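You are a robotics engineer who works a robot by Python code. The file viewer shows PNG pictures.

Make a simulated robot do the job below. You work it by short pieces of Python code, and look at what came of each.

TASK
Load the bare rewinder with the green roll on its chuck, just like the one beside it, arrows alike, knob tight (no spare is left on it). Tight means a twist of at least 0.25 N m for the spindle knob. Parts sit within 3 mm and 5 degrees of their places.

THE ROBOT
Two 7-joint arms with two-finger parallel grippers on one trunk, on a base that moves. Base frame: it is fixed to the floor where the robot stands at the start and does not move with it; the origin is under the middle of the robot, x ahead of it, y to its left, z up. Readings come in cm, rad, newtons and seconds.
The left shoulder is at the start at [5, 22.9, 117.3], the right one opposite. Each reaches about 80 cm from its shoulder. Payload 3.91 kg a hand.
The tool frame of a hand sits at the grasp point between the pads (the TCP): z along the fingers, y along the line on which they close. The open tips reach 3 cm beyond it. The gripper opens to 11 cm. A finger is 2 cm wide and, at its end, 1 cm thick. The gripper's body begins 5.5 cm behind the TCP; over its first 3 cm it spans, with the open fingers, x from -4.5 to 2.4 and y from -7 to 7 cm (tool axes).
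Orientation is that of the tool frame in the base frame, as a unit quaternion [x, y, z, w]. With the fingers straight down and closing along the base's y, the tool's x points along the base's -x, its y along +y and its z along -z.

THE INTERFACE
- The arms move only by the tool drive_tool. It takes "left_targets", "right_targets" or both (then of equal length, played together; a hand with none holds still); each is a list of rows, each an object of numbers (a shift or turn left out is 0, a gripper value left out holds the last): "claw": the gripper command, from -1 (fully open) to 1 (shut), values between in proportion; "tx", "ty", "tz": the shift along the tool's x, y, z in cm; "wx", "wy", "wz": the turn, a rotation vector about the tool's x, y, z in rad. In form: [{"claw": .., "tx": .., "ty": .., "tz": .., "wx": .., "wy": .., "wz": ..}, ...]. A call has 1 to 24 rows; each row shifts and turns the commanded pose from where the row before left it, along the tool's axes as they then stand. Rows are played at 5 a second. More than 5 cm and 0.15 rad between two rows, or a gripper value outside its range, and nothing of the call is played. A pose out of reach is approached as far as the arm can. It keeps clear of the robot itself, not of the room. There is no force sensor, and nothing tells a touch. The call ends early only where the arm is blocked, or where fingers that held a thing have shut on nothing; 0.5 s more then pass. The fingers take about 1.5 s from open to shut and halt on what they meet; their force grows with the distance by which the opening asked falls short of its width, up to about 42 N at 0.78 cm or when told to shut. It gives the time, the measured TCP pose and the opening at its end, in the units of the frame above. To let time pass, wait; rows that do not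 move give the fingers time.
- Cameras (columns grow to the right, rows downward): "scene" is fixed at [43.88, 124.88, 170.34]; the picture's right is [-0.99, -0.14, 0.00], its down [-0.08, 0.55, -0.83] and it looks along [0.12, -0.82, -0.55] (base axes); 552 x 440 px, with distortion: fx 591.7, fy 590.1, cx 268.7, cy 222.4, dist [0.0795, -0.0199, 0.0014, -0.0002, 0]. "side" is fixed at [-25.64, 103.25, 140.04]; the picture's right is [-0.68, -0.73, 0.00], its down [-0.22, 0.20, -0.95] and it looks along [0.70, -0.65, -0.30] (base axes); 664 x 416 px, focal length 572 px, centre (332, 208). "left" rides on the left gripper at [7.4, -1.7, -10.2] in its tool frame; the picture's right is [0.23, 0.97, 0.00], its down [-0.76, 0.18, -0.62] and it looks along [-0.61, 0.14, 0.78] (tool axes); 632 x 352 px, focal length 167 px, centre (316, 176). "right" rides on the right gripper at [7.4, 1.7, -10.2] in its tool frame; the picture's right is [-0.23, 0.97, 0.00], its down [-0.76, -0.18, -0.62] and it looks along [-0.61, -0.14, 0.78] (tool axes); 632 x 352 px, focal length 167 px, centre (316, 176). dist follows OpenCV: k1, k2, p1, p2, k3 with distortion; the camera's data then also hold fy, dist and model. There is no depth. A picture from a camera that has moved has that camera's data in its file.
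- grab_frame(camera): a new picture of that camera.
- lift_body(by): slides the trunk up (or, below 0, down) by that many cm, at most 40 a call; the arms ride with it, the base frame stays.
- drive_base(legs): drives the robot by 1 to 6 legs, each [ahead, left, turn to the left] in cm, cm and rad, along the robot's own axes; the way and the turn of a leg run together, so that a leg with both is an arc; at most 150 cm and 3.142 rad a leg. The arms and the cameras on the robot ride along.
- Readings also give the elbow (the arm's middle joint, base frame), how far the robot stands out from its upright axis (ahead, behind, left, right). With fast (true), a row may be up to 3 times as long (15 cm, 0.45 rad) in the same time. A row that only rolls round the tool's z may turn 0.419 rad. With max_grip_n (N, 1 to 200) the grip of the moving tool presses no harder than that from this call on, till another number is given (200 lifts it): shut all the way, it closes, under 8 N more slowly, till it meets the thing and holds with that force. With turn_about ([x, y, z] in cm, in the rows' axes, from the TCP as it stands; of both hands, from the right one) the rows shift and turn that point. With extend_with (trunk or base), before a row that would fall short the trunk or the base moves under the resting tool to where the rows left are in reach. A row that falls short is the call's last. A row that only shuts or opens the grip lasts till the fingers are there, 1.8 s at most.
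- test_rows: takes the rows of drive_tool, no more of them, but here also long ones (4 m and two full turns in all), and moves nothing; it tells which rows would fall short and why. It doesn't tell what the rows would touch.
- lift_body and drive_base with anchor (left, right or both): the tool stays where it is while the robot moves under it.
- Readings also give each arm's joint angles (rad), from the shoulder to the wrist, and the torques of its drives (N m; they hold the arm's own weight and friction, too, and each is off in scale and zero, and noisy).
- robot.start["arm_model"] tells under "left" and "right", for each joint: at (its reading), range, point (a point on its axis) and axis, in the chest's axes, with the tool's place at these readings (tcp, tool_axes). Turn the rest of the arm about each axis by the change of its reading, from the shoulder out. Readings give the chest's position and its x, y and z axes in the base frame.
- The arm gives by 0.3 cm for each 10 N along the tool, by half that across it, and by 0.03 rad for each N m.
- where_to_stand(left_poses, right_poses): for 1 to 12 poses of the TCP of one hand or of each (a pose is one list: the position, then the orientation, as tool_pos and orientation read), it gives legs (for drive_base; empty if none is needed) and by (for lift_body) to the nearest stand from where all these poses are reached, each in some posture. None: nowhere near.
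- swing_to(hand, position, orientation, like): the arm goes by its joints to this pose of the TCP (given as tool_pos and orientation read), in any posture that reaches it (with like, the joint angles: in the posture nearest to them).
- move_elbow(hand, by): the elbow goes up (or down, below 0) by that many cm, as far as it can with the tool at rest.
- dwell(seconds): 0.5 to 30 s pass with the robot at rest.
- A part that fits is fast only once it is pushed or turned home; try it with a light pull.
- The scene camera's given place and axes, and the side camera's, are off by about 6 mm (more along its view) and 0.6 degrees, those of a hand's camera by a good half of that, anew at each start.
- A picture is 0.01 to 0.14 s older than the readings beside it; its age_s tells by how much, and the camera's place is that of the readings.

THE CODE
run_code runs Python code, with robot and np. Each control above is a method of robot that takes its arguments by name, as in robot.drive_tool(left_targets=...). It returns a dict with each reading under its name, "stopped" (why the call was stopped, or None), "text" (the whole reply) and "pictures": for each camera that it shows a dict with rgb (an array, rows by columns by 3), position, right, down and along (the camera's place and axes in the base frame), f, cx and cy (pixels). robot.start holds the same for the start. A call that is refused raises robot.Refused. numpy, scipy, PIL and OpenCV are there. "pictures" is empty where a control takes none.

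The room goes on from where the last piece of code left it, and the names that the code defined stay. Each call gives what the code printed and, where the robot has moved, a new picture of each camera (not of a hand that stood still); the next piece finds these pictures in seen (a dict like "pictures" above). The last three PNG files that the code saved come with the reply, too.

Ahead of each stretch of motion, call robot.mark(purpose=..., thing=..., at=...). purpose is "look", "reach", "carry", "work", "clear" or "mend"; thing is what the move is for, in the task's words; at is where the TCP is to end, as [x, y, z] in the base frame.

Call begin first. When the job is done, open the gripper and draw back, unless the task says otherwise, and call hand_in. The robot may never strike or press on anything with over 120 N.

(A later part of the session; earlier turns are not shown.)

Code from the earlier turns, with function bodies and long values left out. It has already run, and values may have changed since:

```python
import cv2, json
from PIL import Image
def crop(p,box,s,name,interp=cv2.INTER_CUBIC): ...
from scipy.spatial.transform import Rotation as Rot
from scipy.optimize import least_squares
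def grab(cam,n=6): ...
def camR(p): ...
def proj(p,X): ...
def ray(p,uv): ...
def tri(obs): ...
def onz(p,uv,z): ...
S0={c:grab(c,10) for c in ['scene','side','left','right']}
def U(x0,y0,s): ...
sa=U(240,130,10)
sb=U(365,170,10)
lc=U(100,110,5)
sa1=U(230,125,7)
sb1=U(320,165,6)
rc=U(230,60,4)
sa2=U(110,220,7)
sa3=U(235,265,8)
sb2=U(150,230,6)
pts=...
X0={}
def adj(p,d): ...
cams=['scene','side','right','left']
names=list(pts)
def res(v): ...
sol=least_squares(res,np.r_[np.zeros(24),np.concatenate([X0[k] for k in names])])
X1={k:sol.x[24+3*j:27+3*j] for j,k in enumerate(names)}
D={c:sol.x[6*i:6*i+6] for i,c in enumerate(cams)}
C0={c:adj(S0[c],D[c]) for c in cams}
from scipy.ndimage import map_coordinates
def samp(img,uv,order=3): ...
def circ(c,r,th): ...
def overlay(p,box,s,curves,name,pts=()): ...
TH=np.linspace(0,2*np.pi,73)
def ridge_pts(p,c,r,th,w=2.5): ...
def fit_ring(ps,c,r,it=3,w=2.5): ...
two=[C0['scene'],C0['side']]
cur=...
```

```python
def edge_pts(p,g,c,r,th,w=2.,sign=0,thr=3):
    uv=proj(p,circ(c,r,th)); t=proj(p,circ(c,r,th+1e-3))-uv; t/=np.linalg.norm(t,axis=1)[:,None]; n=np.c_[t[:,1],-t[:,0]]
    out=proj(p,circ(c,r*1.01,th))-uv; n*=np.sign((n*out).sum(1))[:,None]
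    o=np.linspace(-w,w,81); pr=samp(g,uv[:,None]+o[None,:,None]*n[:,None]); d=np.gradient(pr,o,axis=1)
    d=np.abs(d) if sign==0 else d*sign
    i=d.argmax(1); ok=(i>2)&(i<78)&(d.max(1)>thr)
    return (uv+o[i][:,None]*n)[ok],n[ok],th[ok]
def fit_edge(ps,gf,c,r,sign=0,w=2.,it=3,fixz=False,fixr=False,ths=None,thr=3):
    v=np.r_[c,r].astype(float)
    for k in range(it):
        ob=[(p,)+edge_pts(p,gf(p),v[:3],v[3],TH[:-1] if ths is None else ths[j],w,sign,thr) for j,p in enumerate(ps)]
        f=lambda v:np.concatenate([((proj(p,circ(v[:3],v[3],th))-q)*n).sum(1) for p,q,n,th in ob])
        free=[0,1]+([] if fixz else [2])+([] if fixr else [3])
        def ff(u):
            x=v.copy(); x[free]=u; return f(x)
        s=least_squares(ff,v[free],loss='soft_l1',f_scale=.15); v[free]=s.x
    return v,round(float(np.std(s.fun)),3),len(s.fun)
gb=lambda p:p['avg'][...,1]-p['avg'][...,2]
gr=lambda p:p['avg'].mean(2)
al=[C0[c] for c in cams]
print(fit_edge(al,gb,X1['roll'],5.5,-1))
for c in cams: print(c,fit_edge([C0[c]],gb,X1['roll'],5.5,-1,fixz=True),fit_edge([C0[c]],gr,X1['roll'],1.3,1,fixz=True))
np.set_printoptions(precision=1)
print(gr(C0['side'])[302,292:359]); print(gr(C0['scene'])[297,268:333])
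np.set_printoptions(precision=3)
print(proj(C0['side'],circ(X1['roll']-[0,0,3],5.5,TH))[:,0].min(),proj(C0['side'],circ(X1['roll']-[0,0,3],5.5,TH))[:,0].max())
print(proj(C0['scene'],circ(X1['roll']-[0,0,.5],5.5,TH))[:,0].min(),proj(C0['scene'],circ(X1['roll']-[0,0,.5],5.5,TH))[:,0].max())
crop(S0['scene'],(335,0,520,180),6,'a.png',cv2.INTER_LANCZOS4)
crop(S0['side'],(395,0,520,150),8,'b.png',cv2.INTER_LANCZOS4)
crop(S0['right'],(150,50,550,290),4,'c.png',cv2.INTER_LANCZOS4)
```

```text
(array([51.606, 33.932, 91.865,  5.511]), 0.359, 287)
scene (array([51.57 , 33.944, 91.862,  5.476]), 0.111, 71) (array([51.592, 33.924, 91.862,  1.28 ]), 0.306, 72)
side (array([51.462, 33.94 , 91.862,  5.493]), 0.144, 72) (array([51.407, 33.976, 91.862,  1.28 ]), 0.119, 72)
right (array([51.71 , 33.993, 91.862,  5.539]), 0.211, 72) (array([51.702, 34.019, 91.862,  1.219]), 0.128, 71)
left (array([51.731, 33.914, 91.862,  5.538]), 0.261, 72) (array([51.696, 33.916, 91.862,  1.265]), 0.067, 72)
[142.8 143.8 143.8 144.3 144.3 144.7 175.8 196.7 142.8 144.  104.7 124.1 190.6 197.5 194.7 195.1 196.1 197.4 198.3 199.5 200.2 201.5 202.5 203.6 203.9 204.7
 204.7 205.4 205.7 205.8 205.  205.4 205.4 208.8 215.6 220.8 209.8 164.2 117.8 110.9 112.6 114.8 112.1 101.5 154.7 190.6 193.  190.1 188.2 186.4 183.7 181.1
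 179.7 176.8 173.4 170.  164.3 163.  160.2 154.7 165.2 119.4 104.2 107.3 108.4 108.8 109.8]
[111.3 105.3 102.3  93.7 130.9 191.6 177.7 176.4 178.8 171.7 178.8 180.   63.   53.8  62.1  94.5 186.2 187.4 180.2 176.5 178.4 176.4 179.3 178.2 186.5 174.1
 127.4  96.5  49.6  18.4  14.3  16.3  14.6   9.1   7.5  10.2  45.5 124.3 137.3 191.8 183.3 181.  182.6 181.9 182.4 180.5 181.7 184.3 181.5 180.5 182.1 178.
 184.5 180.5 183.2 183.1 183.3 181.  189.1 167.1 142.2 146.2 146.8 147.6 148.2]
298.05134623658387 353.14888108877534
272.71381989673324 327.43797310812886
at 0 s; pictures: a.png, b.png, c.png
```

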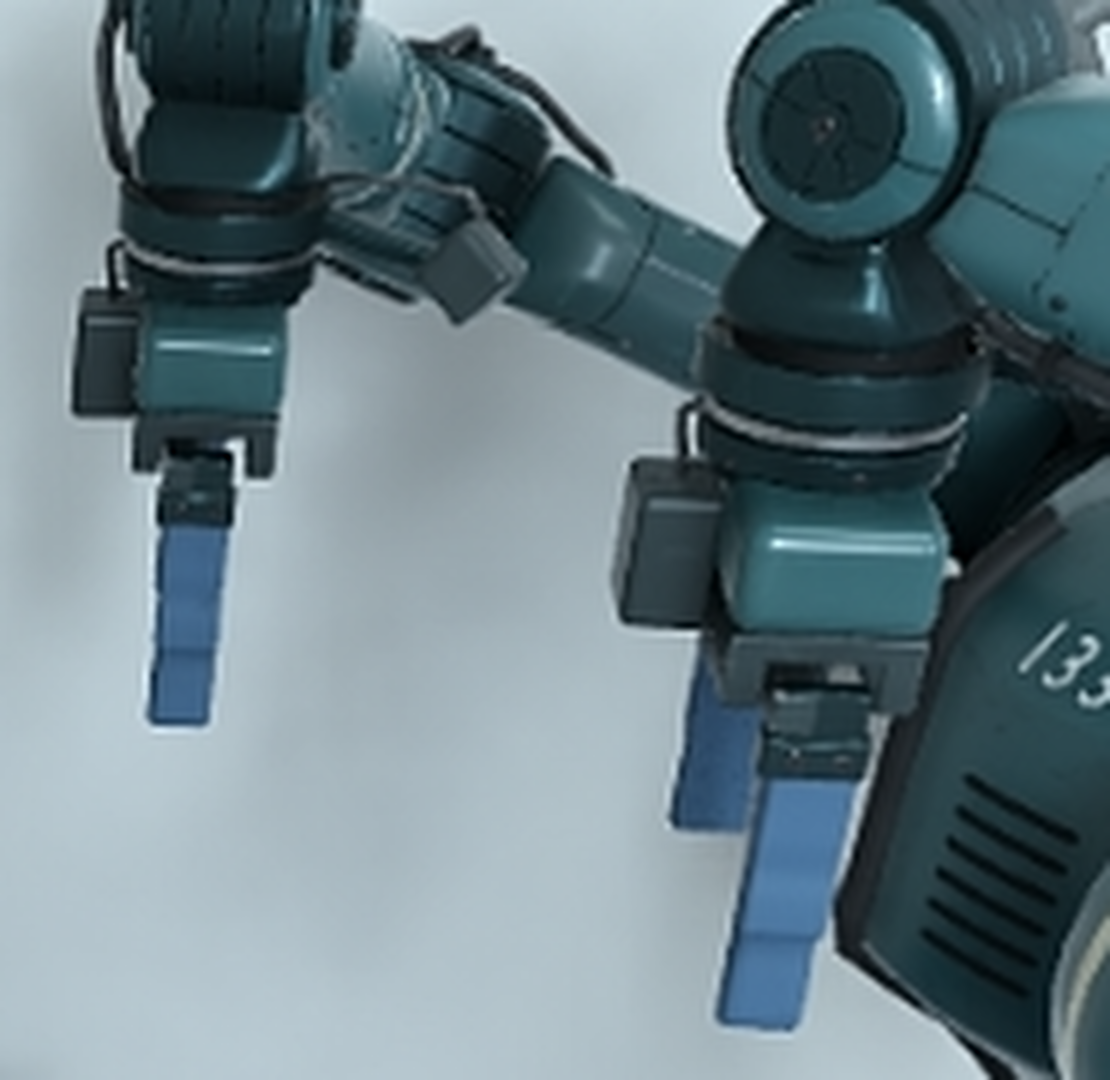

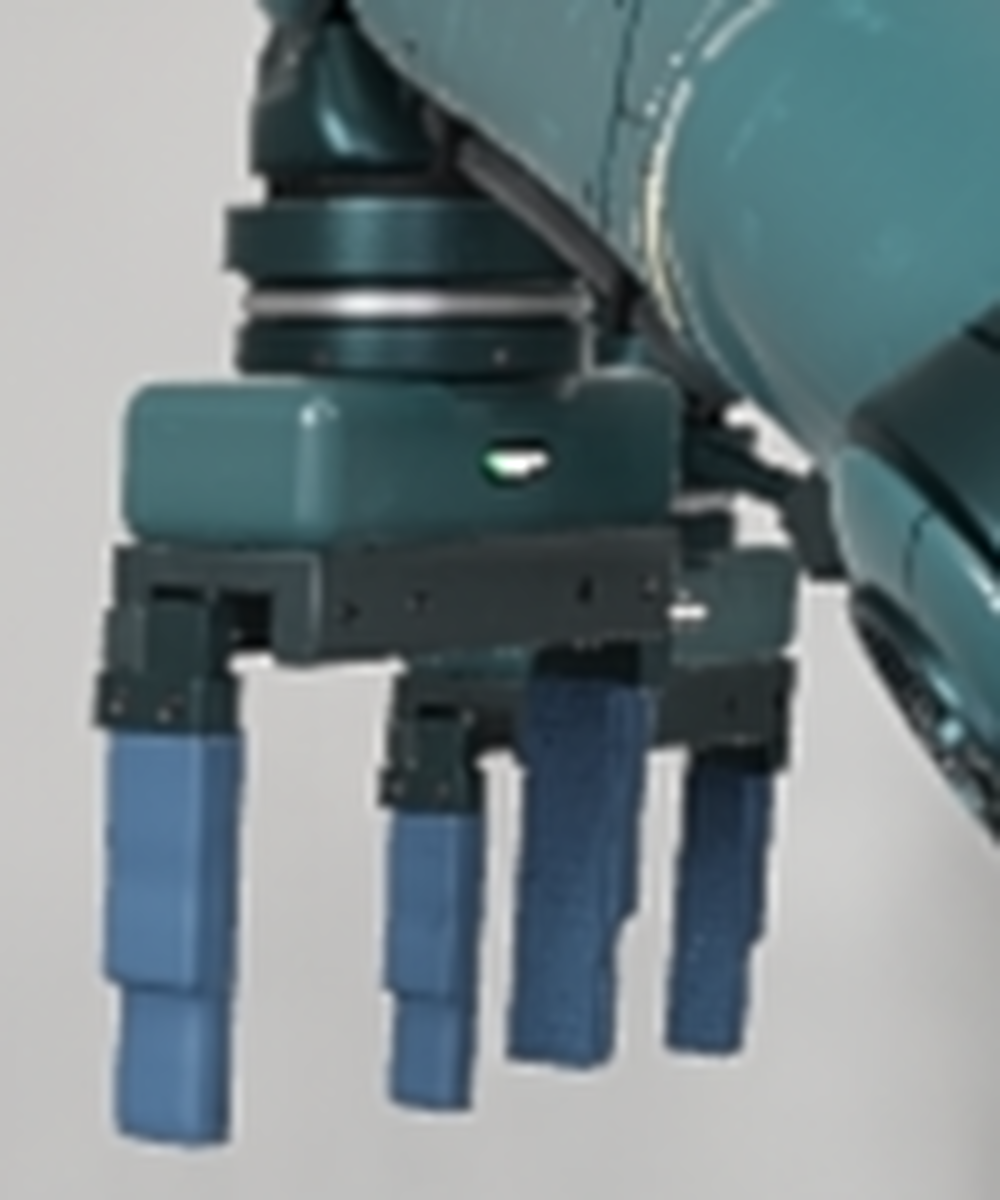

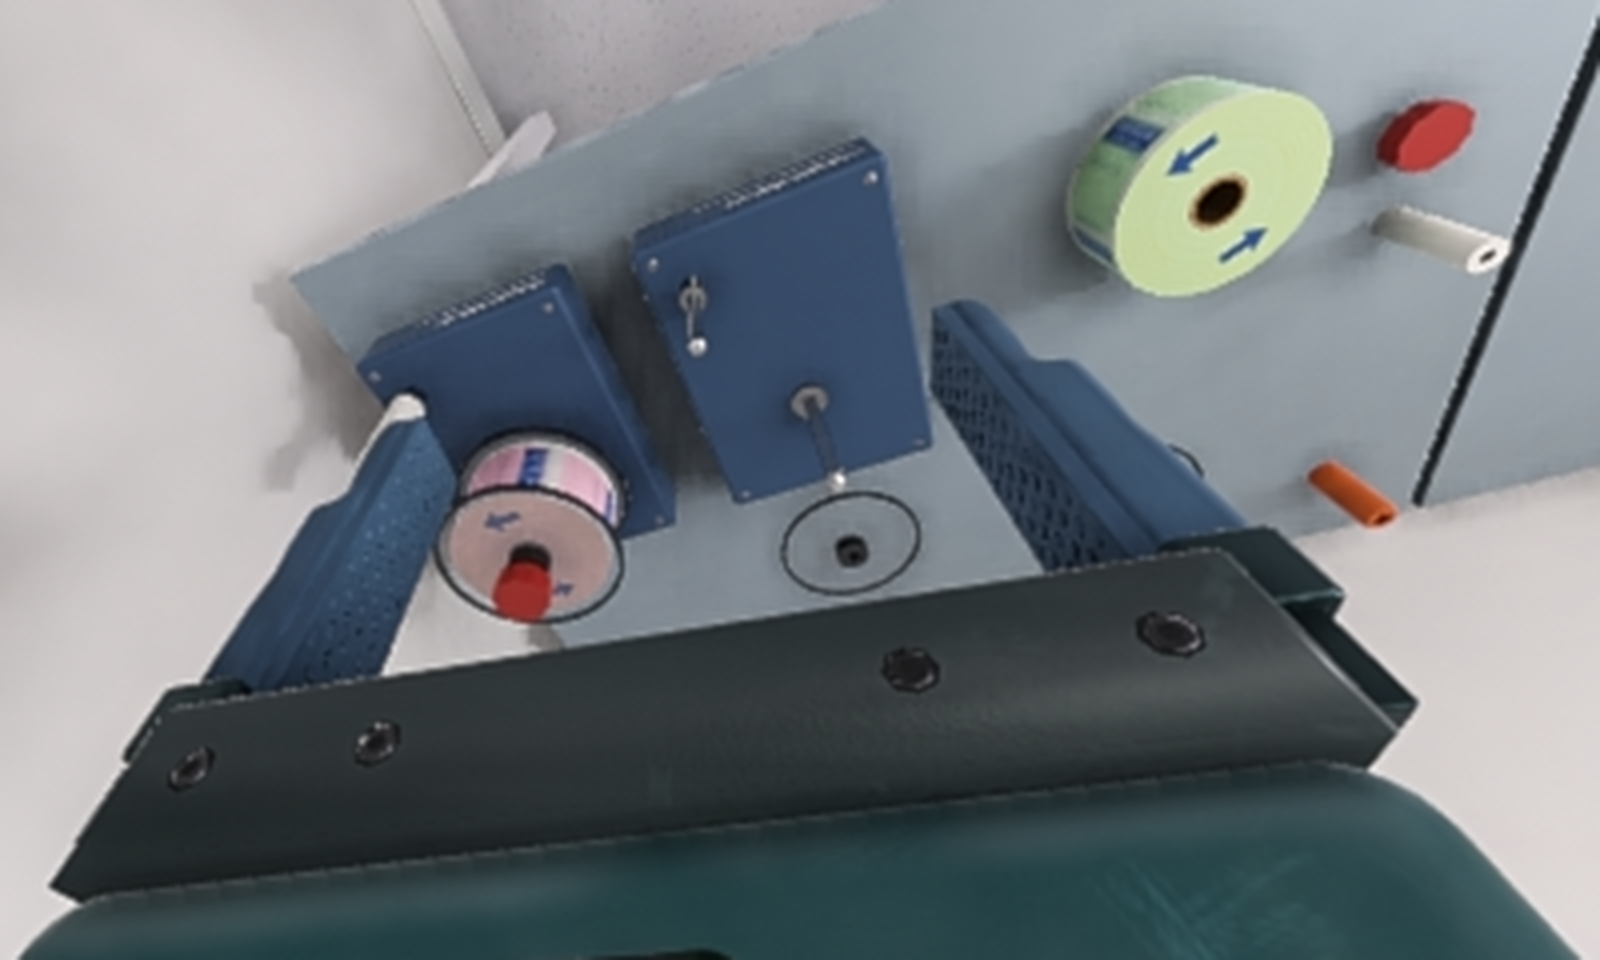

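```python
ZT=85.5
for n,uv in {'far-left':(151,182),'far-right':(344,181.5),'near-left':(77,411),'near-right':(394,409)}.items(): print('table',n,onz(C0['scene'],uv,ZT))
print('side corner',onz(C0['side'],(510,250),ZT))
for n,uv in {'base nl':sa1(82,872),'base nr':sa1(752,872),'base fl':sa1(98,610),'base fr':sa1(708,610)}.items(): print(n,onz(C0['scene'],uv,90.5))
print('wall floor',onz(C0['scene'],(400,379),0),onz(C0['scene'],(520,379),0),onz(C0['left'],(223,40),0),onz(C0['left'],(232,100),0),onz(C0['right'],(256,40),0))
print('knee',tri([(C0['scene'],(437,333)),(C0['left'],(281,25))]))
crop(S0['scene'],(380,150,552,440),4,'a.png',cv2.INTER_LANCZOS4)
crop(S0['left'],(0,0,632,352),2.5,'b.png',cv2.INTER_LANCZOS4)
crop(S0['side'],(430,100,664,416),3.5,'c.png',cv2.INTER_LANCZOS4)
dn=[0,1,0,0]
print(robot.where_to_stand(left_poses=[[80.6,53.3,93]+dn,[59.8,9.7,110]+dn,[50.2,3.2,108]+dn,[52.2,48.2,89]+dn],right_poses=[[79.9,12.5,89]+dn])['text'])
```

```text
table far-left [ 99.545 -16.49   85.5  ]
table far-right [ 44.822 -24.511  85.5  ]
table near-left [87.214 62.246 85.5  ]
table near-right [33.014 54.154 85.5  ]
side corner [ 44.861 -24.646  85.5  ]
base nl [66.383 18.748 90.5  ]
base nr [44.933 15.681 90.5  ]
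base fl [68.725  3.185 90.5  ]
base fr [47.278  0.15  90.5  ]
wall floor [ 19.22  -31.177   0.   ] [-23.679 -38.086   0.   ] [ 30.456 -28.429   0.   ] [ 66.924 -25.704   0.   ] [ 24.104 -30.832   0.   ]
knee (array([18.75 , 18.721, 70.731]), [array([8.  , 2.11]), array([-1.89,  7.14])])
legs: None
by: None
at 0 s; pictures: scene, side, a.png, b.png, c.png
```

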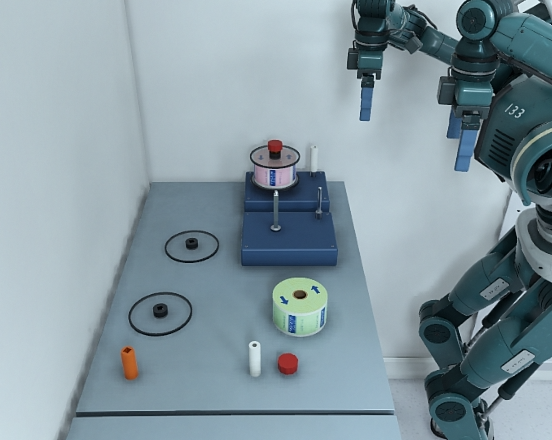

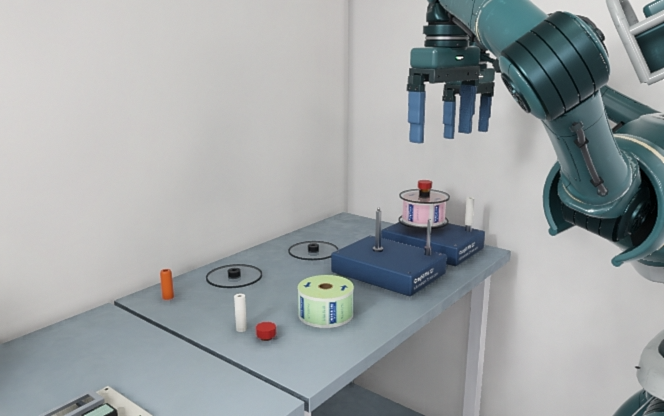

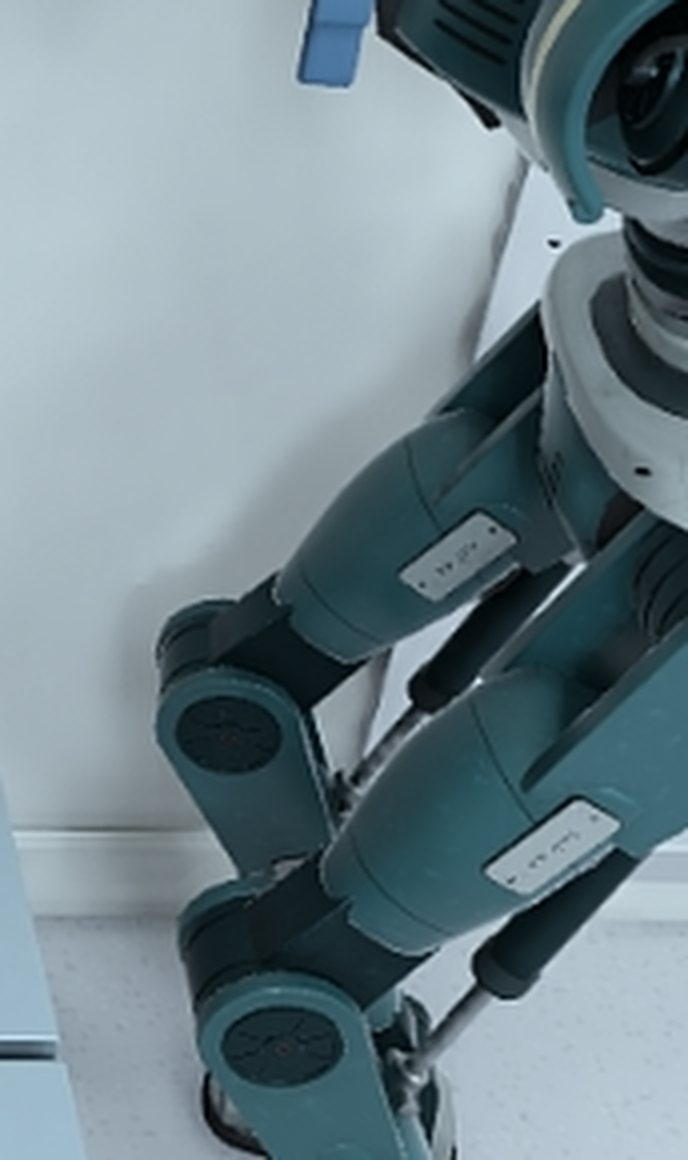

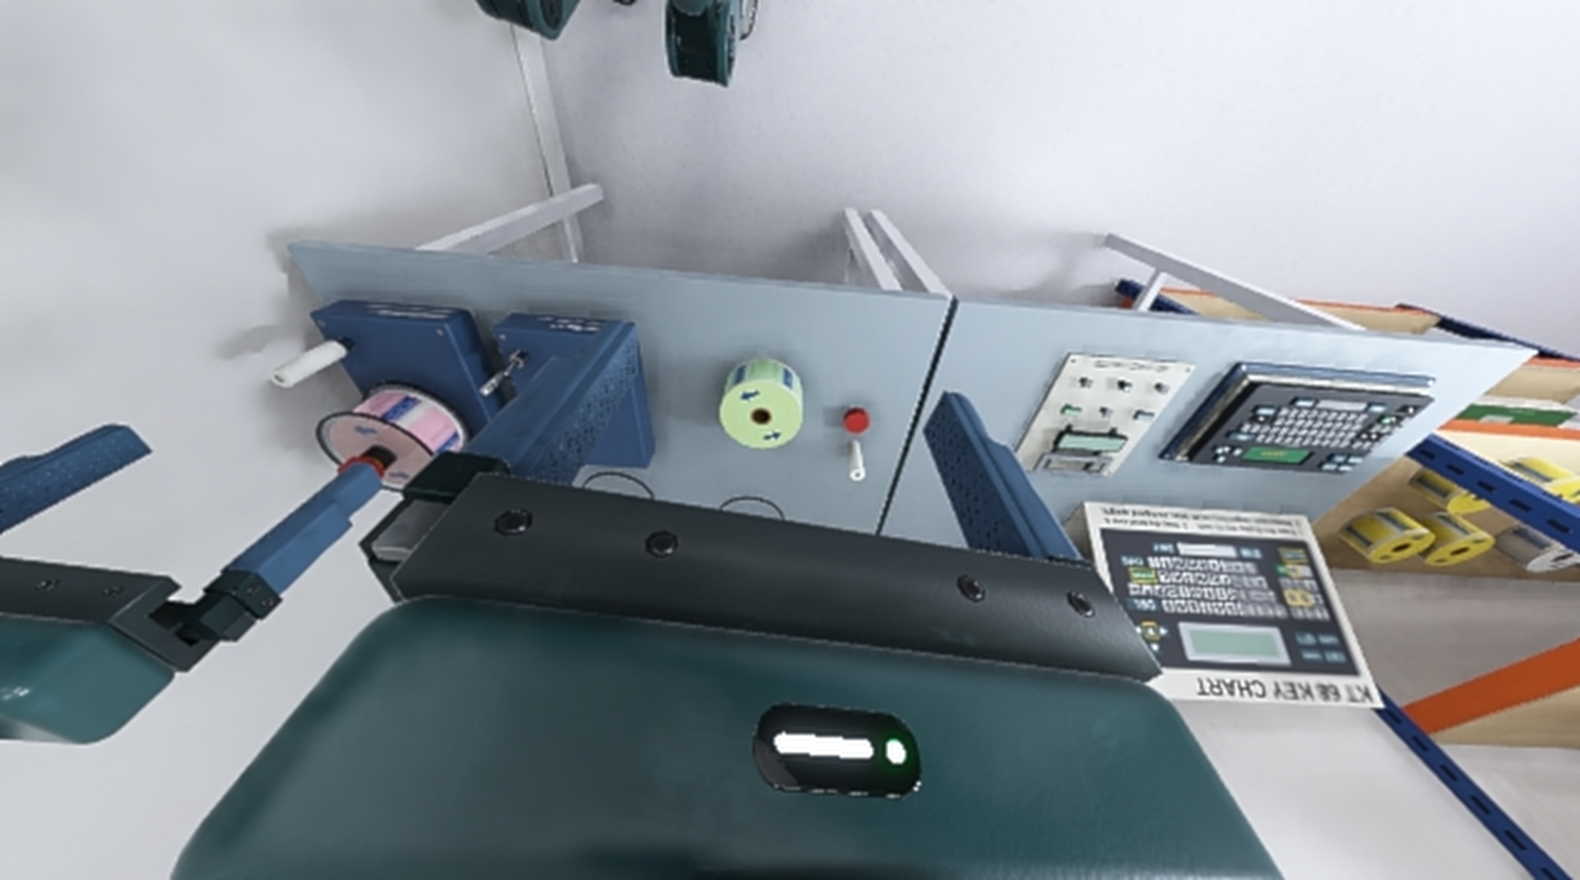

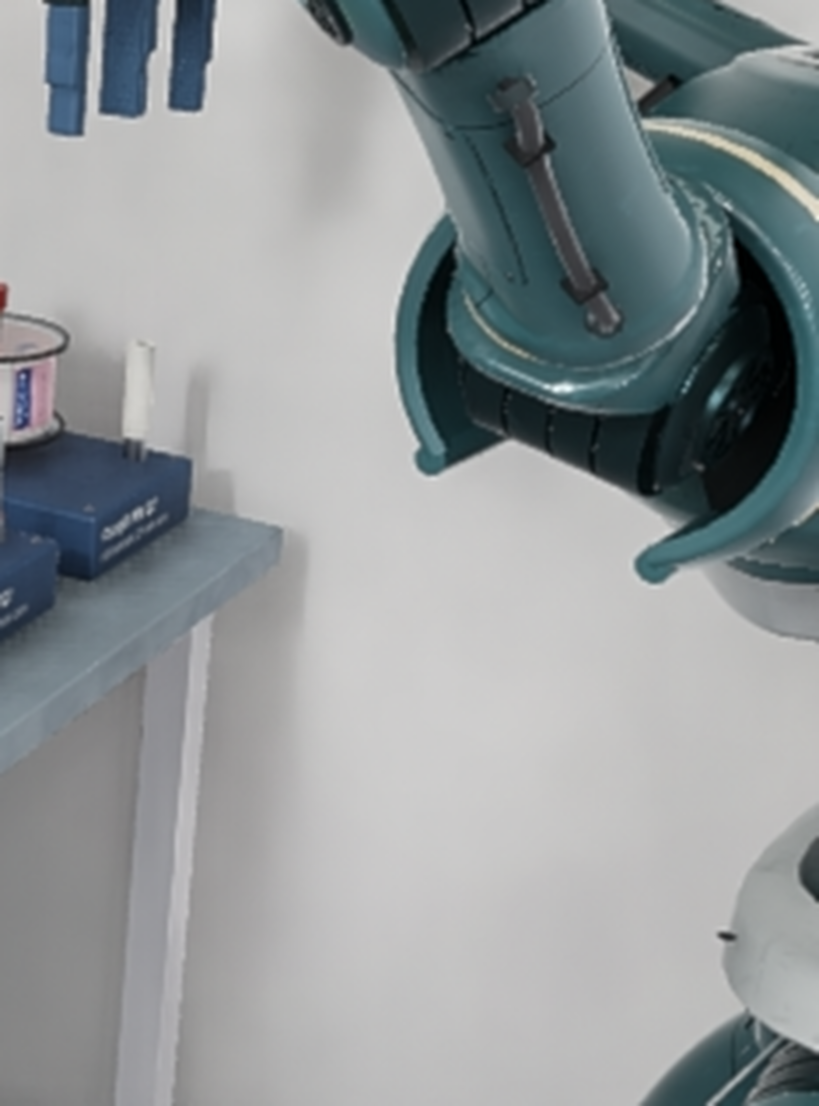

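```python
print('kneeL',tri([(C0['scene'],(426,392)),(C0['left'],(281,33))]),'kneeR',tri([(C0['scene'],(419,320)),(C0['left'],(213,13))]))
print('legs',onz(C0['left'],(239,77),0),onz(C0['left'],(341,84),0),onz(C0['left'],(351,85),0))
def ony(p,uv,y):
    o,d=ray(p,uv); return o+d*(y-o[1])/d[1]
print('thighL',[ony(C0['scene'],uv,13) for uv in [(462,362),(480,335),(500,318),(535,280)]],'chest',[ony(C0['scene'],uv,0) for uv in [(474,155),(500,180),(515,235)]])
for L,Rr in [([[80.6,53.3,93]+dn],None),([[80.3,36.6,89]+dn],None),(None,[[79.9,12.5,89]+dn]),([[80.6,53.3,93]+dn,[59.8,9.7,110]+dn],None),([[80.6,53.3,93]+dn],[[79.9,12.5,89]+dn])]:
    kw={}
    if L: kw['left_poses']=L
    if Rr: kw['right_poses']=Rr
    print(robot.where_to_stand(**kw)['text'])
AM=robot.start['arm_model']
def rv(v): return Rot.from_rotvec(v).as_matrix()
def Rz(a): return rv([0,0,a])
def rod(a,t):
    K=np.array([[0,-a[2],a[1]],[a[2],0,-a[0]],[-a[1],a[0],0]]); return np.eye(3)+np.sin(t)*K+(1-np.cos(t))*K@K
AX={h:np.array(AM[h]['axis'])/np.linalg.norm(AM[h]['axis'],axis=1)[:,None] for h in AM}; PT={h:np.array(AM[h]['point']) for h in AM}; RG={h:np.array(AM[h]['range']) for h in AM}
def fk(h,q,ch):
    R=Rz(ch[3]); t=np.array(ch[:3],float); P=[];A=[]
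    for i in range(7):
        P.append(R@PT[h][i]+t); A.append(R@AX[h][i])
        Ri=rod(AX[h][i],q[i]-AM[h]['at'][i]); t=t+R@(PT[h][i]-Ri@PT[h][i]); R=R@Ri
    return R@np.array(AM[h]['tcp'])+t,R@np.array(AM[h]['tool_axes']).T,np.array(P),np.array(A)
def ik(h,pos,Rt,ch,q0,it=100):
    q=np.array(q0,float)
    for k in range(it):
        p,R,P,A=fk(h,q,ch); e=np.r_[(pos-p)/25,Rot.from_matrix(Rt@R.T).as_rotvec()]
        if np.linalg.norm(e)<5e-4: break
        J=np.r_[np.cross(A,p-P).T/25,A.T]; free=np.ones(7,bool)
        for rep in range(3):
            Jf=J*free; dq=Jf.T@np.linalg.solve(Jf@Jf.T+1e-3*np.eye(6),e)
            bad=((q<=RG[h][:,0]+.031)&(dq<0))|((q>=RG[h][:,1]-.031)&(dq>0))
            if not bad.any(): break
            free&=~bad
        dq*=min(1,.3/(np.abs(dq).max()+1e-9)); q=np.clip(q+dq,RG[h][:,0]+.03,RG[h][:,1]-.03)
    return q,np.linalg.norm(e)
for h in AM:
    p,R,Pp,A=fk(h,np.zeros(7),[0,0,0,0]); print(h,p,R,Pp,A,sep='\n')
```

```text
kneeL (array([19.188, 15.223, 46.797]), [array([1.7, 0.6]), array([-0.38,  1.21])]) kneeR (array([ 19.243, -11.315,  47.332]), [array([1.65, 0.66]), array([-0.28,  1.49])])
legs [ 49.584 -19.54    0.   ] [37.368 53.385  0.   ] [36.335 60.782  0.   ]
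thighL [array([12.015, 13.   , 56.904]), array([ 9.429, 13.   , 66.632]), array([ 6.03 , 13.   , 72.666]), array([ 1.064, 13.   , 84.813])] chest [array([ 16.526,  -0.   , 108.389]), array([  9.818,   0.   , 102.478]), array([ 3.467,  0.   , 87.839])]
legs: [[15.0, 22.5, 0.0], [0.0, 0.0, -1.047]]
by: 0.0
legs: [[22.5, 0.0, 0.0], [0.0, 0.0, -0.262]]
by: -10.0
legs: [[22.5, 15.0, 0.0], [0.0, 0.0, 0.262]]
by: -10.0
legs: [[15.0, 22.5, 0.0], [0.0, 0.0, -0.524]]
by: -10.0
legs: [[22.5, 15.0, 0.0]]
by: -10.0
left
[  4.99   22.904 -80.004]
[[-1.  0.  0.]
 [ 0.  1. -0.]
 [-0. -0. -1.]]
[[  5.     16.46    0.   ]
 [  5.     22.9     0.   ]
 [  5.004  22.899  -9.306]
 [  6.999  22.907 -30.999]
 [  4.999  22.904 -40.599]
 [  4.998  22.896 -61.004]
 [  4.997  22.898 -66.504]]
[[ 0. -1.  0.]
 [ 1.  0.  0.]
 [-0.  0.  1.]
 [-0. -1.  0.]
 [ 0.  0.  1.]
 [-0. -1.  0.]
 [-0.  0.  1.]]
right
[  5.011 -22.897 -79.994]
[[-1.  0. -0.]
 [ 0.  1.  0.]
 [ 0.  0. -1.]]
[[  5.    -16.46    0.   ]
 [  5.    -22.9     0.   ]
 [  4.996 -22.901  -9.303]
 [  7.    -22.901 -31.001]
 [  5.001 -22.9   -40.593]
 [  5.003 -22.898 -60.994]
 [  5.005 -22.895 -66.494]]
[[ 0. -1.  0.]
 [-1.  0.  0.]
 [-0.  0. -1.]
 [-0. -1. -0.]
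 [-0.  0. -1.]
 [-0. -1. -0.]
 [-0.  0. -1.]]
at 0 s; pictures: scene, side
```

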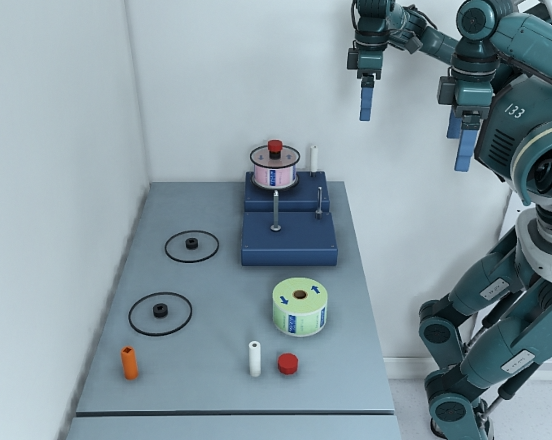

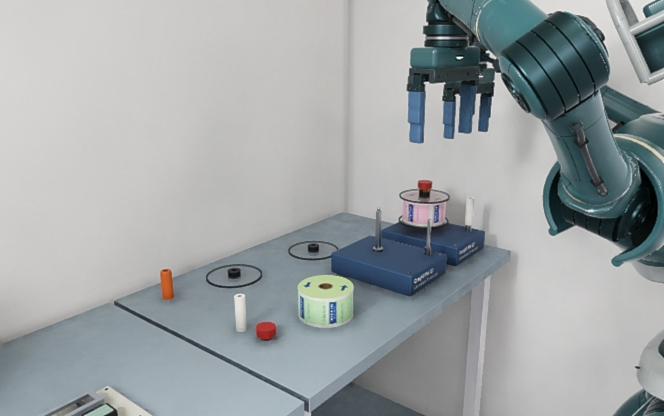

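```python
def tool_of(r,h): return np.array(r[h+'_tool_pos'],float),Rot.from_quat(r[h+'_orientation']).as_matrix()
p0,R0=tool_of(robot.start,'right')
for uv in [(457,187),(192.5,227.5),(499,233),(163,271)]:
    o,d=ray(S0['right'],uv); o=R0.T@(o-p0); d=R0.T@d; print('rail',o+d*(2.4-o[0])/d[0])
def Rdown(yaw): return Rz(yaw)@np.diag([-1.,1,-1])
def Rhor(phi,up):  # hand stands at azimuth phi from the target and points at it
    z=-np.array([np.cos(phi),np.sin(phi),0]); y=np.array([0,0,float(up)]); return np.c_[np.cross(y,z),y,z]
rng=np.random.default_rng(0)
def sols(h,pos,Rt,ch,n=14,q0=None):
    out=[]
    for i in range(n):
        q=np.array([1.2,.7,-.8,1.2,0,0,0])+rng.normal(size=7)*[.5,.5,.8,.3,1.5,1.3,1.5]
        q,e=ik(h,np.array(pos,float),Rt,ch,np.clip(q,RG[h][:,0]+.1,RG[h][:,1]-.1),40)
        if e<2e-3: out.append(q)
    return out
def marg(h,q): return np.minimum(q-RG[h][:,0],RG[h][:,1]-q)
SP=np.array([59.8,9.7,0]); phi=np.radians(78)
dirv=lambda a:np.array([np.cos(a),np.sin(a),0])
keys=[('left',[80.6,53.3,92],Rdown(0)),('left',[80.3,36.7,88.9],Rdown(0)),('left',[59.8,9.7,110],Rdown(-.8)),('left',[50.2,3.2,109],Rdown(-1)),('left',[50.2,3.2,100],Rdown(-1)),('left',[51.6,33.9,90],Rdown(-.8)),('left',[52.2,48.2,89],Rdown(0)),
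('left',SP+7*dirv(phi)+[0,0,93],Rhor(phi,1)),('left',SP+7*dirv(phi)+[0,0,110],Rhor(phi,-1)),('right',[79.9,12.5,88.9],Rdown(0)),('right',[62,14,110],Rdown(0))]
import time
t0=time.time()
for ch in [(23,20,117.3,0),(23,24,117.3,-.15),(22,22,117.3,-.15),(23,26,117.3,-.25),(24,20,117.3,-.1)]:
    print(ch,[round(max([marg(h,q)[:6].min() for q in sols(h,p,R,ch,10)],default=-1),2) for h,p,R in keys],time.time()-t0)
```

```text
rail [ 2.4    5.527 -5.846]
rail [ 2.4   -5.231 -5.833]
rail [ 2.4    5.465 -7.656]
rail [ 2.4   -5.247 -7.644]
(23, 20, 117.3, 0) [np.float64(0.65), np.float64(0.38), np.float64(0.35), np.float64(0.08), np.float64(0.12), np.float64(0.14), np.float64(0.14), np.float64(0.9), np.float64(0.61), np.float64(0.61), np.float64(0.52)] 0.6437618732452393
(23, 24, 117.3, -0.15) [np.float64(0.63), np.float64(0.7), np.float64(0.41), np.float64(0.15), np.float64(0.15), np.float64(0.08), -1, np.float64(0.8), np.float64(0.51), np.float64(0.45), np.float64(0.28)] 1.305577278137207
(22, 22, 117.3, -0.15) [np.float64(0.63), np.float64(0.57), np.float64(0.43), np.float64(0.23), np.float64(0.21), np.float64(0.08), np.float64(0.05), np.float64(0.82), np.float64(0.53), np.float64(0.35), np.float64(0.54)] 1.910128116607666
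(23, 26, 117.3, -0.25) [np.float64(0.52), np.float64(0.44), np.float64(0.46), np.float64(0.2), np.float64(0.19), np.float64(0.04), -1, np.float64(0.74), np.float64(0.44), np.float64(0.27), np.float64(0.35)] 2.487630605697632
(24, 20, 117.3, -0.1) [np.float64(0.49), np.float64(0.7), np.float64(0.34), np.float64(0.23), np.float64(0.21), np.float64(0.03), np.float64(0.04), np.float64(0.77), np.float64(0.48), np.float64(0.46), np.float64(0.53)] 3.0715761184692383
at 0 s; pictures: none, as the robot has not moved
```

```python
robot.mark(purpose="reach",thing="lower flange (drive up to the bench)",at=[62.5,21.4,123])
r=robot.drive_base(legs=[[20.8,18,0]]); print(r['text']); last=r
```

```text
t: 2.4
left_tool_pos: [47.97, 50.43, 127.87]
left_orientation: [0.004, 1.0, 0.0, -0.002]
left_opening: 11.02
left_joint angles: [0.215, 2.22, 0.463, 1.944, -0.675, 1.861, -2.541]
left_joint torques: [4.75, 5.73, 2.38, -5.82, 0.09, -0.04, -0.03]
left_elbow: [24.34, 65.38, 136.66]
right_tool_pos: [62.8, 21.58, 122.91]
right_orientation: [0.005, 1.0, 0.0, 0.0]
right_opening: 11.01
right_joint angles: [1.958, 0.063, -1.269, 1.286, 1.878, -1.974, 1.347]
right_joint torques: [15.6, 2.94, 7.58, -2.35, -0.05, -0.04, -0.07]
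right_elbow: [54.4, -4.67, 129.43]
trunk travel left (down, up): [-39.3, 11.0]
robot x, y, heading: [21.39, 18.78, -0.007]
stands out: [46.0, 29.5, 54.5, 29.6]
chest position: [21.1, 18.54, 117.26]
chest axes: [[1.0, -0.0069, 0.0003], [0.0069, 1.0, 0.0004], [-0.0003, -0.0004, 1.0]]
at 2 s; pictures: scene, right, left, side
```

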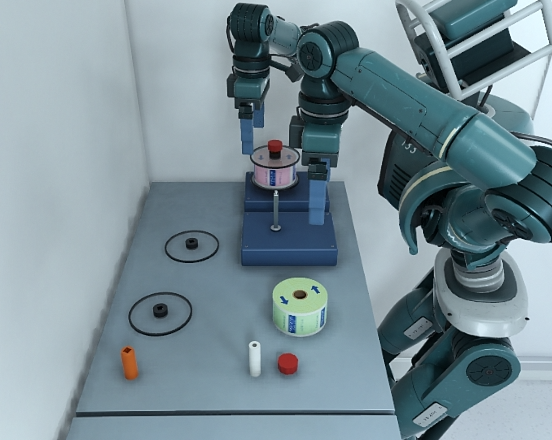

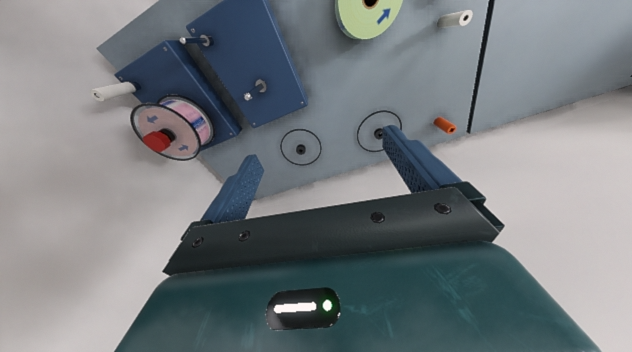

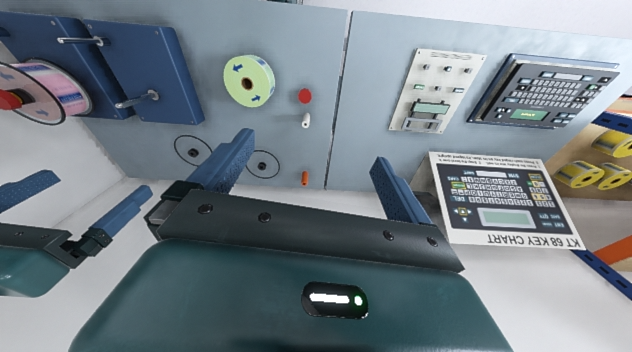

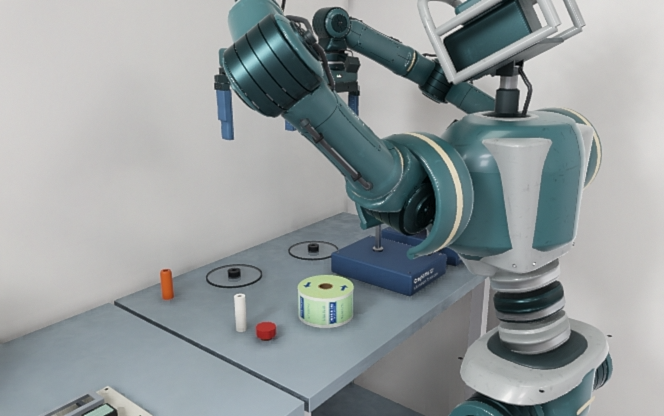

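```python
S1={c:grab(c,6) for c in ['scene','side','left','right']}
print({c:(S1[c]['sd'],S1[c]['position']) for c in S1}); print(S0['left']['position'],S0['right']['position'])
LOG=[(robot.start,S0),(last,S1)]
crop(S1['right'],(170,20,330,170),8,'a.png',cv2.INTER_LANCZOS4)
crop(S1['left'],(45,15,215,130),8,'b.png',cv2.INTER_LANCZOS4)
def ortho(p,c,half,n=400,Rm=np.eye(3)):
    # top view: image right = -y, image up = +x
    a=np.linspace(half,-half,n); Xg=np.asarray(c)+a[:,None,None]*Rm[:,0]+a[None,:,None]*Rm[:,1]
    uv=proj(p,Xg); return np.stack([samp(p['avg'][...,k],uv) for k in range(3)],-1)
def norm8(im,lo=0,hi=100):
    a,b=np.percentile(im,[lo,hi]); return np.clip((im-a)/(b-a)*255,0,255).astype(np.uint8)
C1={c:adj(S1[c],D[c]) for c in cams}
Image.fromarray(np.vstack([np.hstack([norm8(ortho(p,X1[k],2),0,60 if k!='chuck' else 100) for k in ['hubA','hubB','chuck']]) for p in [C1['scene'],C1['right'],C1['left']]])).save('c.png')
```

```text
{'scene': (np.float32(0.6626325), array([ 43.88, 124.88, 170.34])), 'side': (np.float32(0.6627562), array([-25.64, 103.25, 140.04])), 'left': (np.float32(7.0816984), array([ 40.49,  48.71, 138.14])), 'right': (np.float32(6.0465236), array([ 55.26,  23.31, 133.19]))}
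[ 19.17  30.48 138.06] [ 34.07   5.02 133.15]
at 2 s; pictures: a.png, b.png, c.png
```

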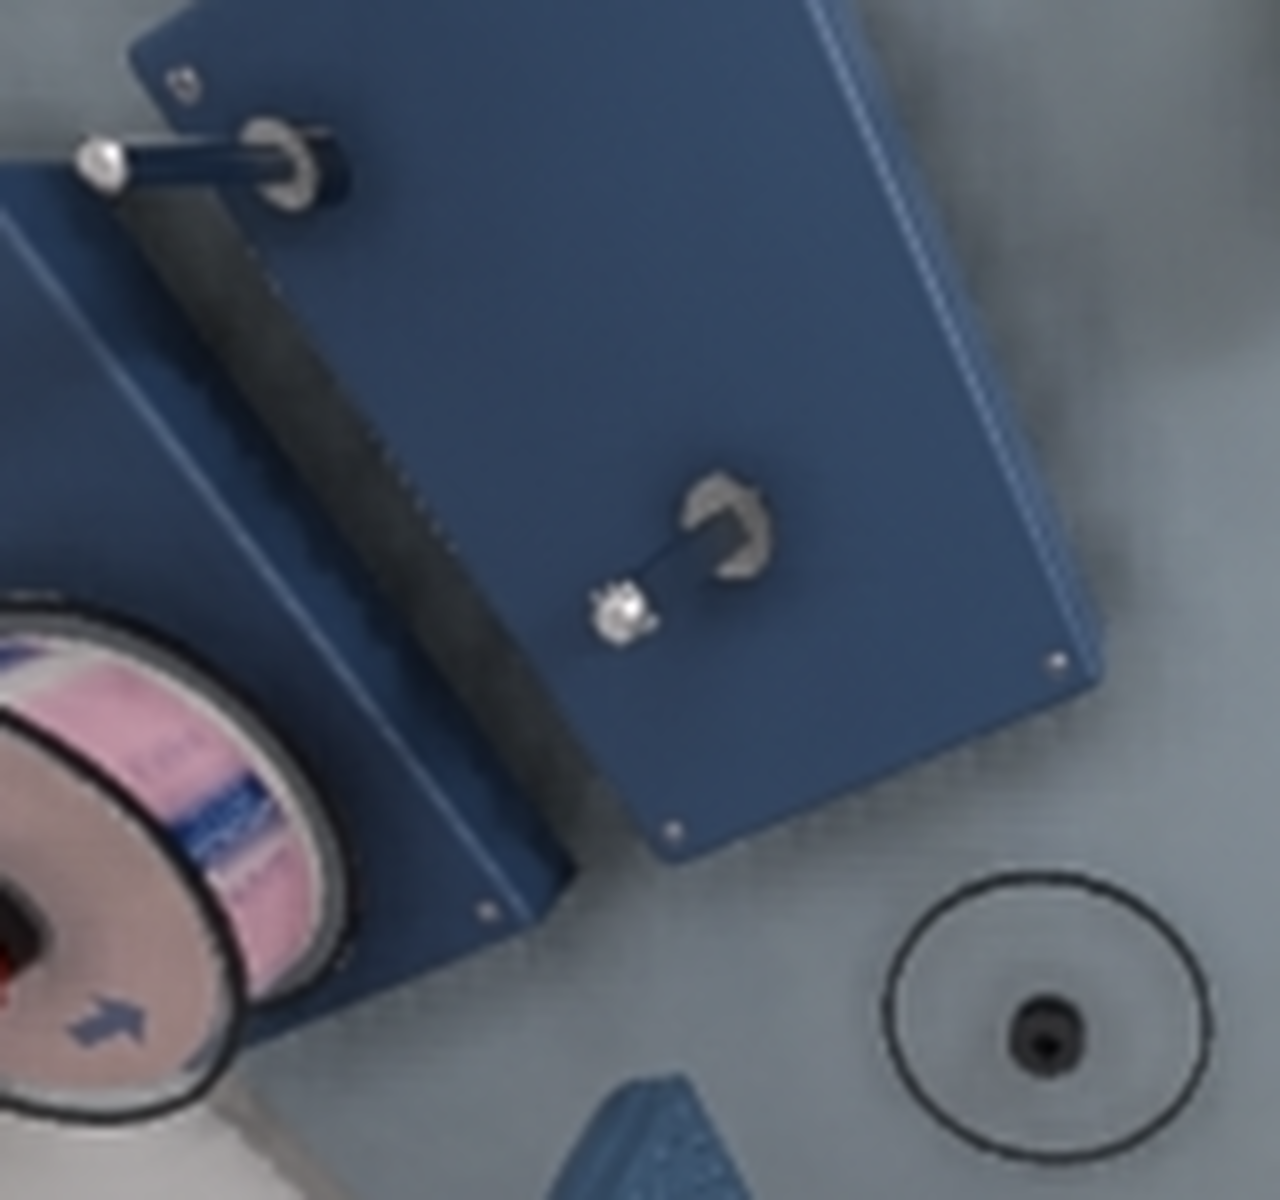

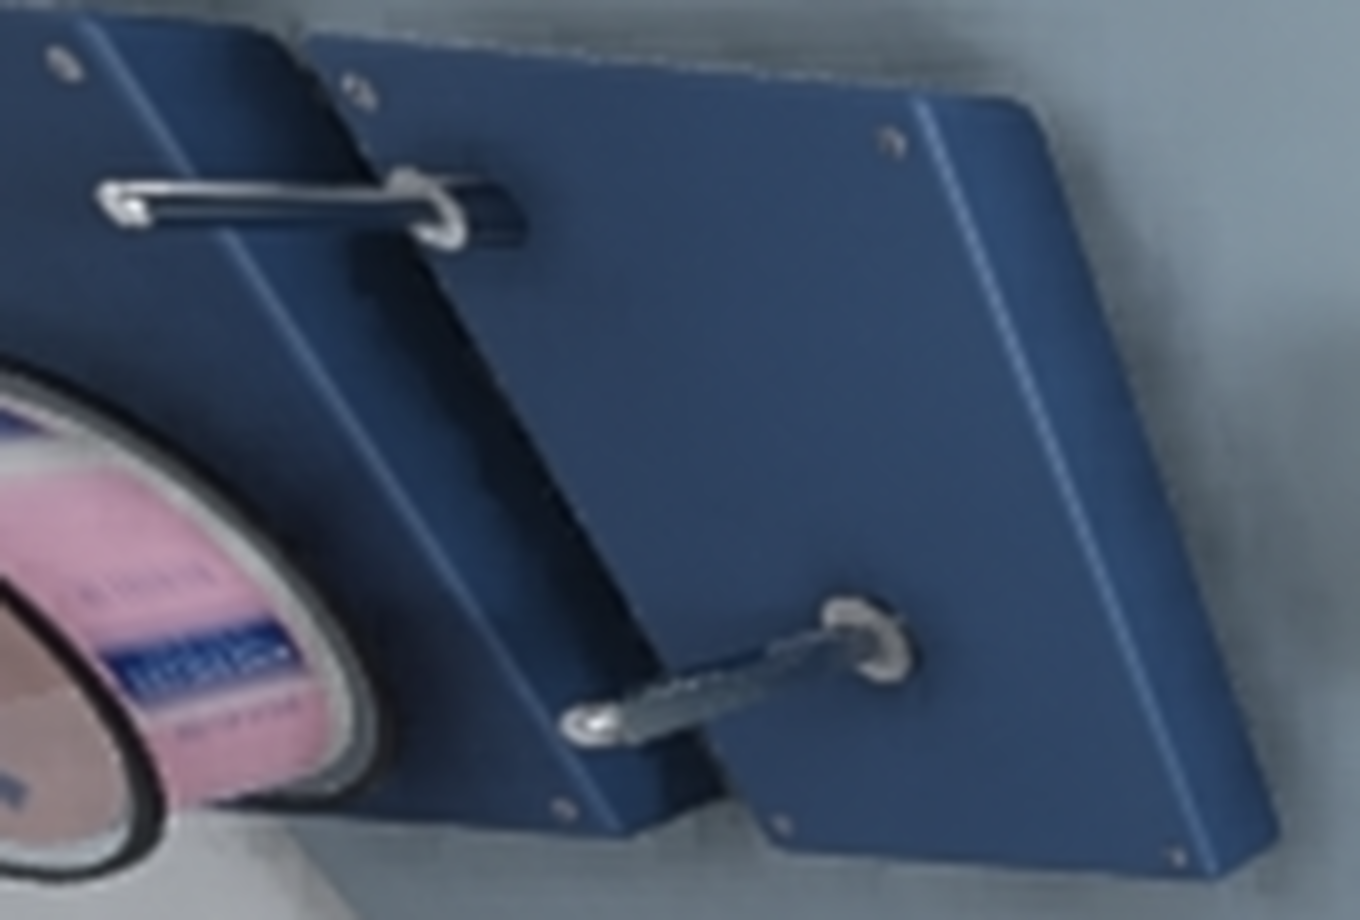

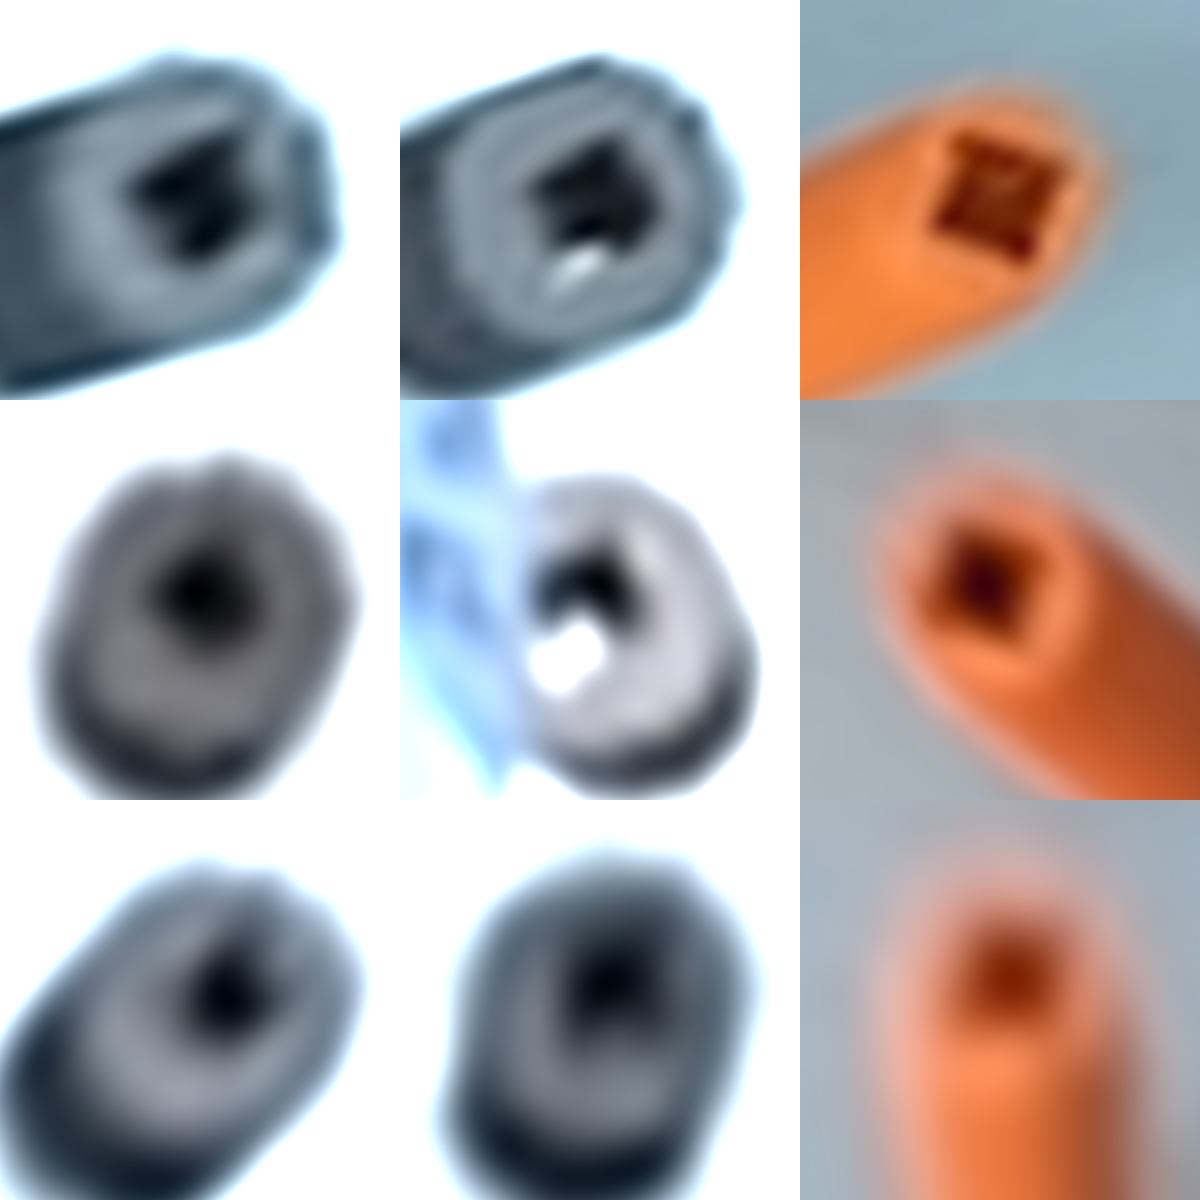

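```python
from scipy.interpolate import PchipInterpolator
from scipy.spatial.transform import Slerp
CMD={h:tool_of(last,h) for h in ['left','right']}; OPEN={'left':11.,'right':11.}
def chest(r=None):
    r=r or last; return tuple(r['chest position'])+(r['robot x, y, heading'][2],)
def claw(o): return float(np.clip(1-o/5.5,-1,1))
def path(h,wps,v=3.5,w=.13,n=None,start=None,lin=False):
    W=[start or CMD[h]]+[(np.array(p,float),R) for p,R in wps]
    seg=[max(np.linalg.norm(b[0]-a[0])/v,Rot.from_matrix(a[1].T@b[1]).magnitude()/w,1e-3) for a,b in zip(W,W[1:])]
    s=np.r_[0,np.cumsum(seg)]; Pp=np.array([a[0] for a in W])
    fp=(lambda u:np.stack([np.interp(u,s,Pp[:,k]) for k in range(3)],1)) if lin else PchipInterpolator(s,Pp)
    fr=Slerp(s,Rot.from_matrix([a[1] for a in W]))
    m=n or max(1,int(np.ceil(s[-1]))+(1 if s[-1]>2 else 0))
    while True:
        k=np.ones(m)
        if m>3: k[0]=k[-1]=.45
        if m>7: k[1]=k[-2]=.85
        u=np.clip(np.cumsum(k)/k.sum()*s[-1],0,s[-1]); out=list(zip(fp(u),fr(u).as_matrix())); A=[W[0]]+out
        if all(np.linalg.norm(b[0]-a[0])<4.95 and Rot.from_matrix(a[1].T@b[1]).magnitude()<max(.149,min(w*1.15,.418)) for a,b in zip(A,A[1:])): return out
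        m+=1
def rows_of(h,poses,op=None,start=None,oprange=(0,1)):
    p,R=start or CMD[h]; rows=[]
    for i,(p2,R2) in enumerate(poses):
        t=R.T@(p2-p); w=Rot.from_matrix(R.T@R2).as_rotvec()
        row=dict(zip(['tx','ty','tz','wx','wy','wz'],[round(float(x),6) for x in np.r_[t,w]]))
        if op is not None:
            f=np.clip(((i+1)/len(poses)-oprange[0])/(oprange[1]-oprange[0]),0,1)
            if f>0: row['claw']=claw(OPEN[h]+(op-OPEN[h])*f)
        rows.append(row); p,R=p2,R2
    return rows
def test(**P):
    print(robot.test_rows(**{h+'_targets':rows_of(h,ps) for h,ps in P.items()})['text'])
HIST=[]
def report(r,hs):
    for h in hs:
        p,R=tool_of(r,h); e=Rot.from_matrix(R@CMD[h][1].T).as_rotvec()
        print(h,'pos',p,'err',p-CMD[h][0],'rot',e,'open',r[h+'_opening'],'\n   q',np.array(r[h+'_joint angles']),'tq',np.array(r[h+'_joint torques']),'elbow',np.array(r[h+'_elbow']))
    print('t',r['t'],'chest',np.array(r['chest position']),'stopped',r['stopped'])
def run(op={},opr={},quiet=False,kw={},**P):
    global last
    rows={h+'_targets':rows_of(h,ps,op.get(h),oprange=opr.get(h,(0,.7))) for h,ps in P.items()}
    r=robot.drive_tool(**rows,**kw); last=r
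    for h,ps in P.items():
        CMD[h]=(ps[-1][0].copy(),ps[-1][1].copy())
        if h in op: OPEN[h]=op[h]
    HIST.append(({k:v for k,v in r.items() if k!='pictures'},dict(CMD)))
    if r['stopped']: print(r['text'])
    if not quiet or r['stopped']: report(r,P)
    return r
def grip(h,o,f=None,quiet=False):
    global last
    r=robot.drive_tool(**{h+'_targets':[{'claw':claw(o)}]},**({'max_grip_n':f} if f else {})); last=r; OPEN[h]=o if o>0 else r[h+'_opening']
    HIST.append(({k:v for k,v in r.items() if k!='pictures'},dict(CMD)))
    if not quiet or r['stopped']: report(r,[h])
    return r
rad=np.radians
pr=path('right',[([79.93,12.51,92.3],Rdown(rad(-85)))]); print(len(pr)); test(right=pr)
```

```text
13
every row is in reach
at 2 s; pictures: scene, side
```

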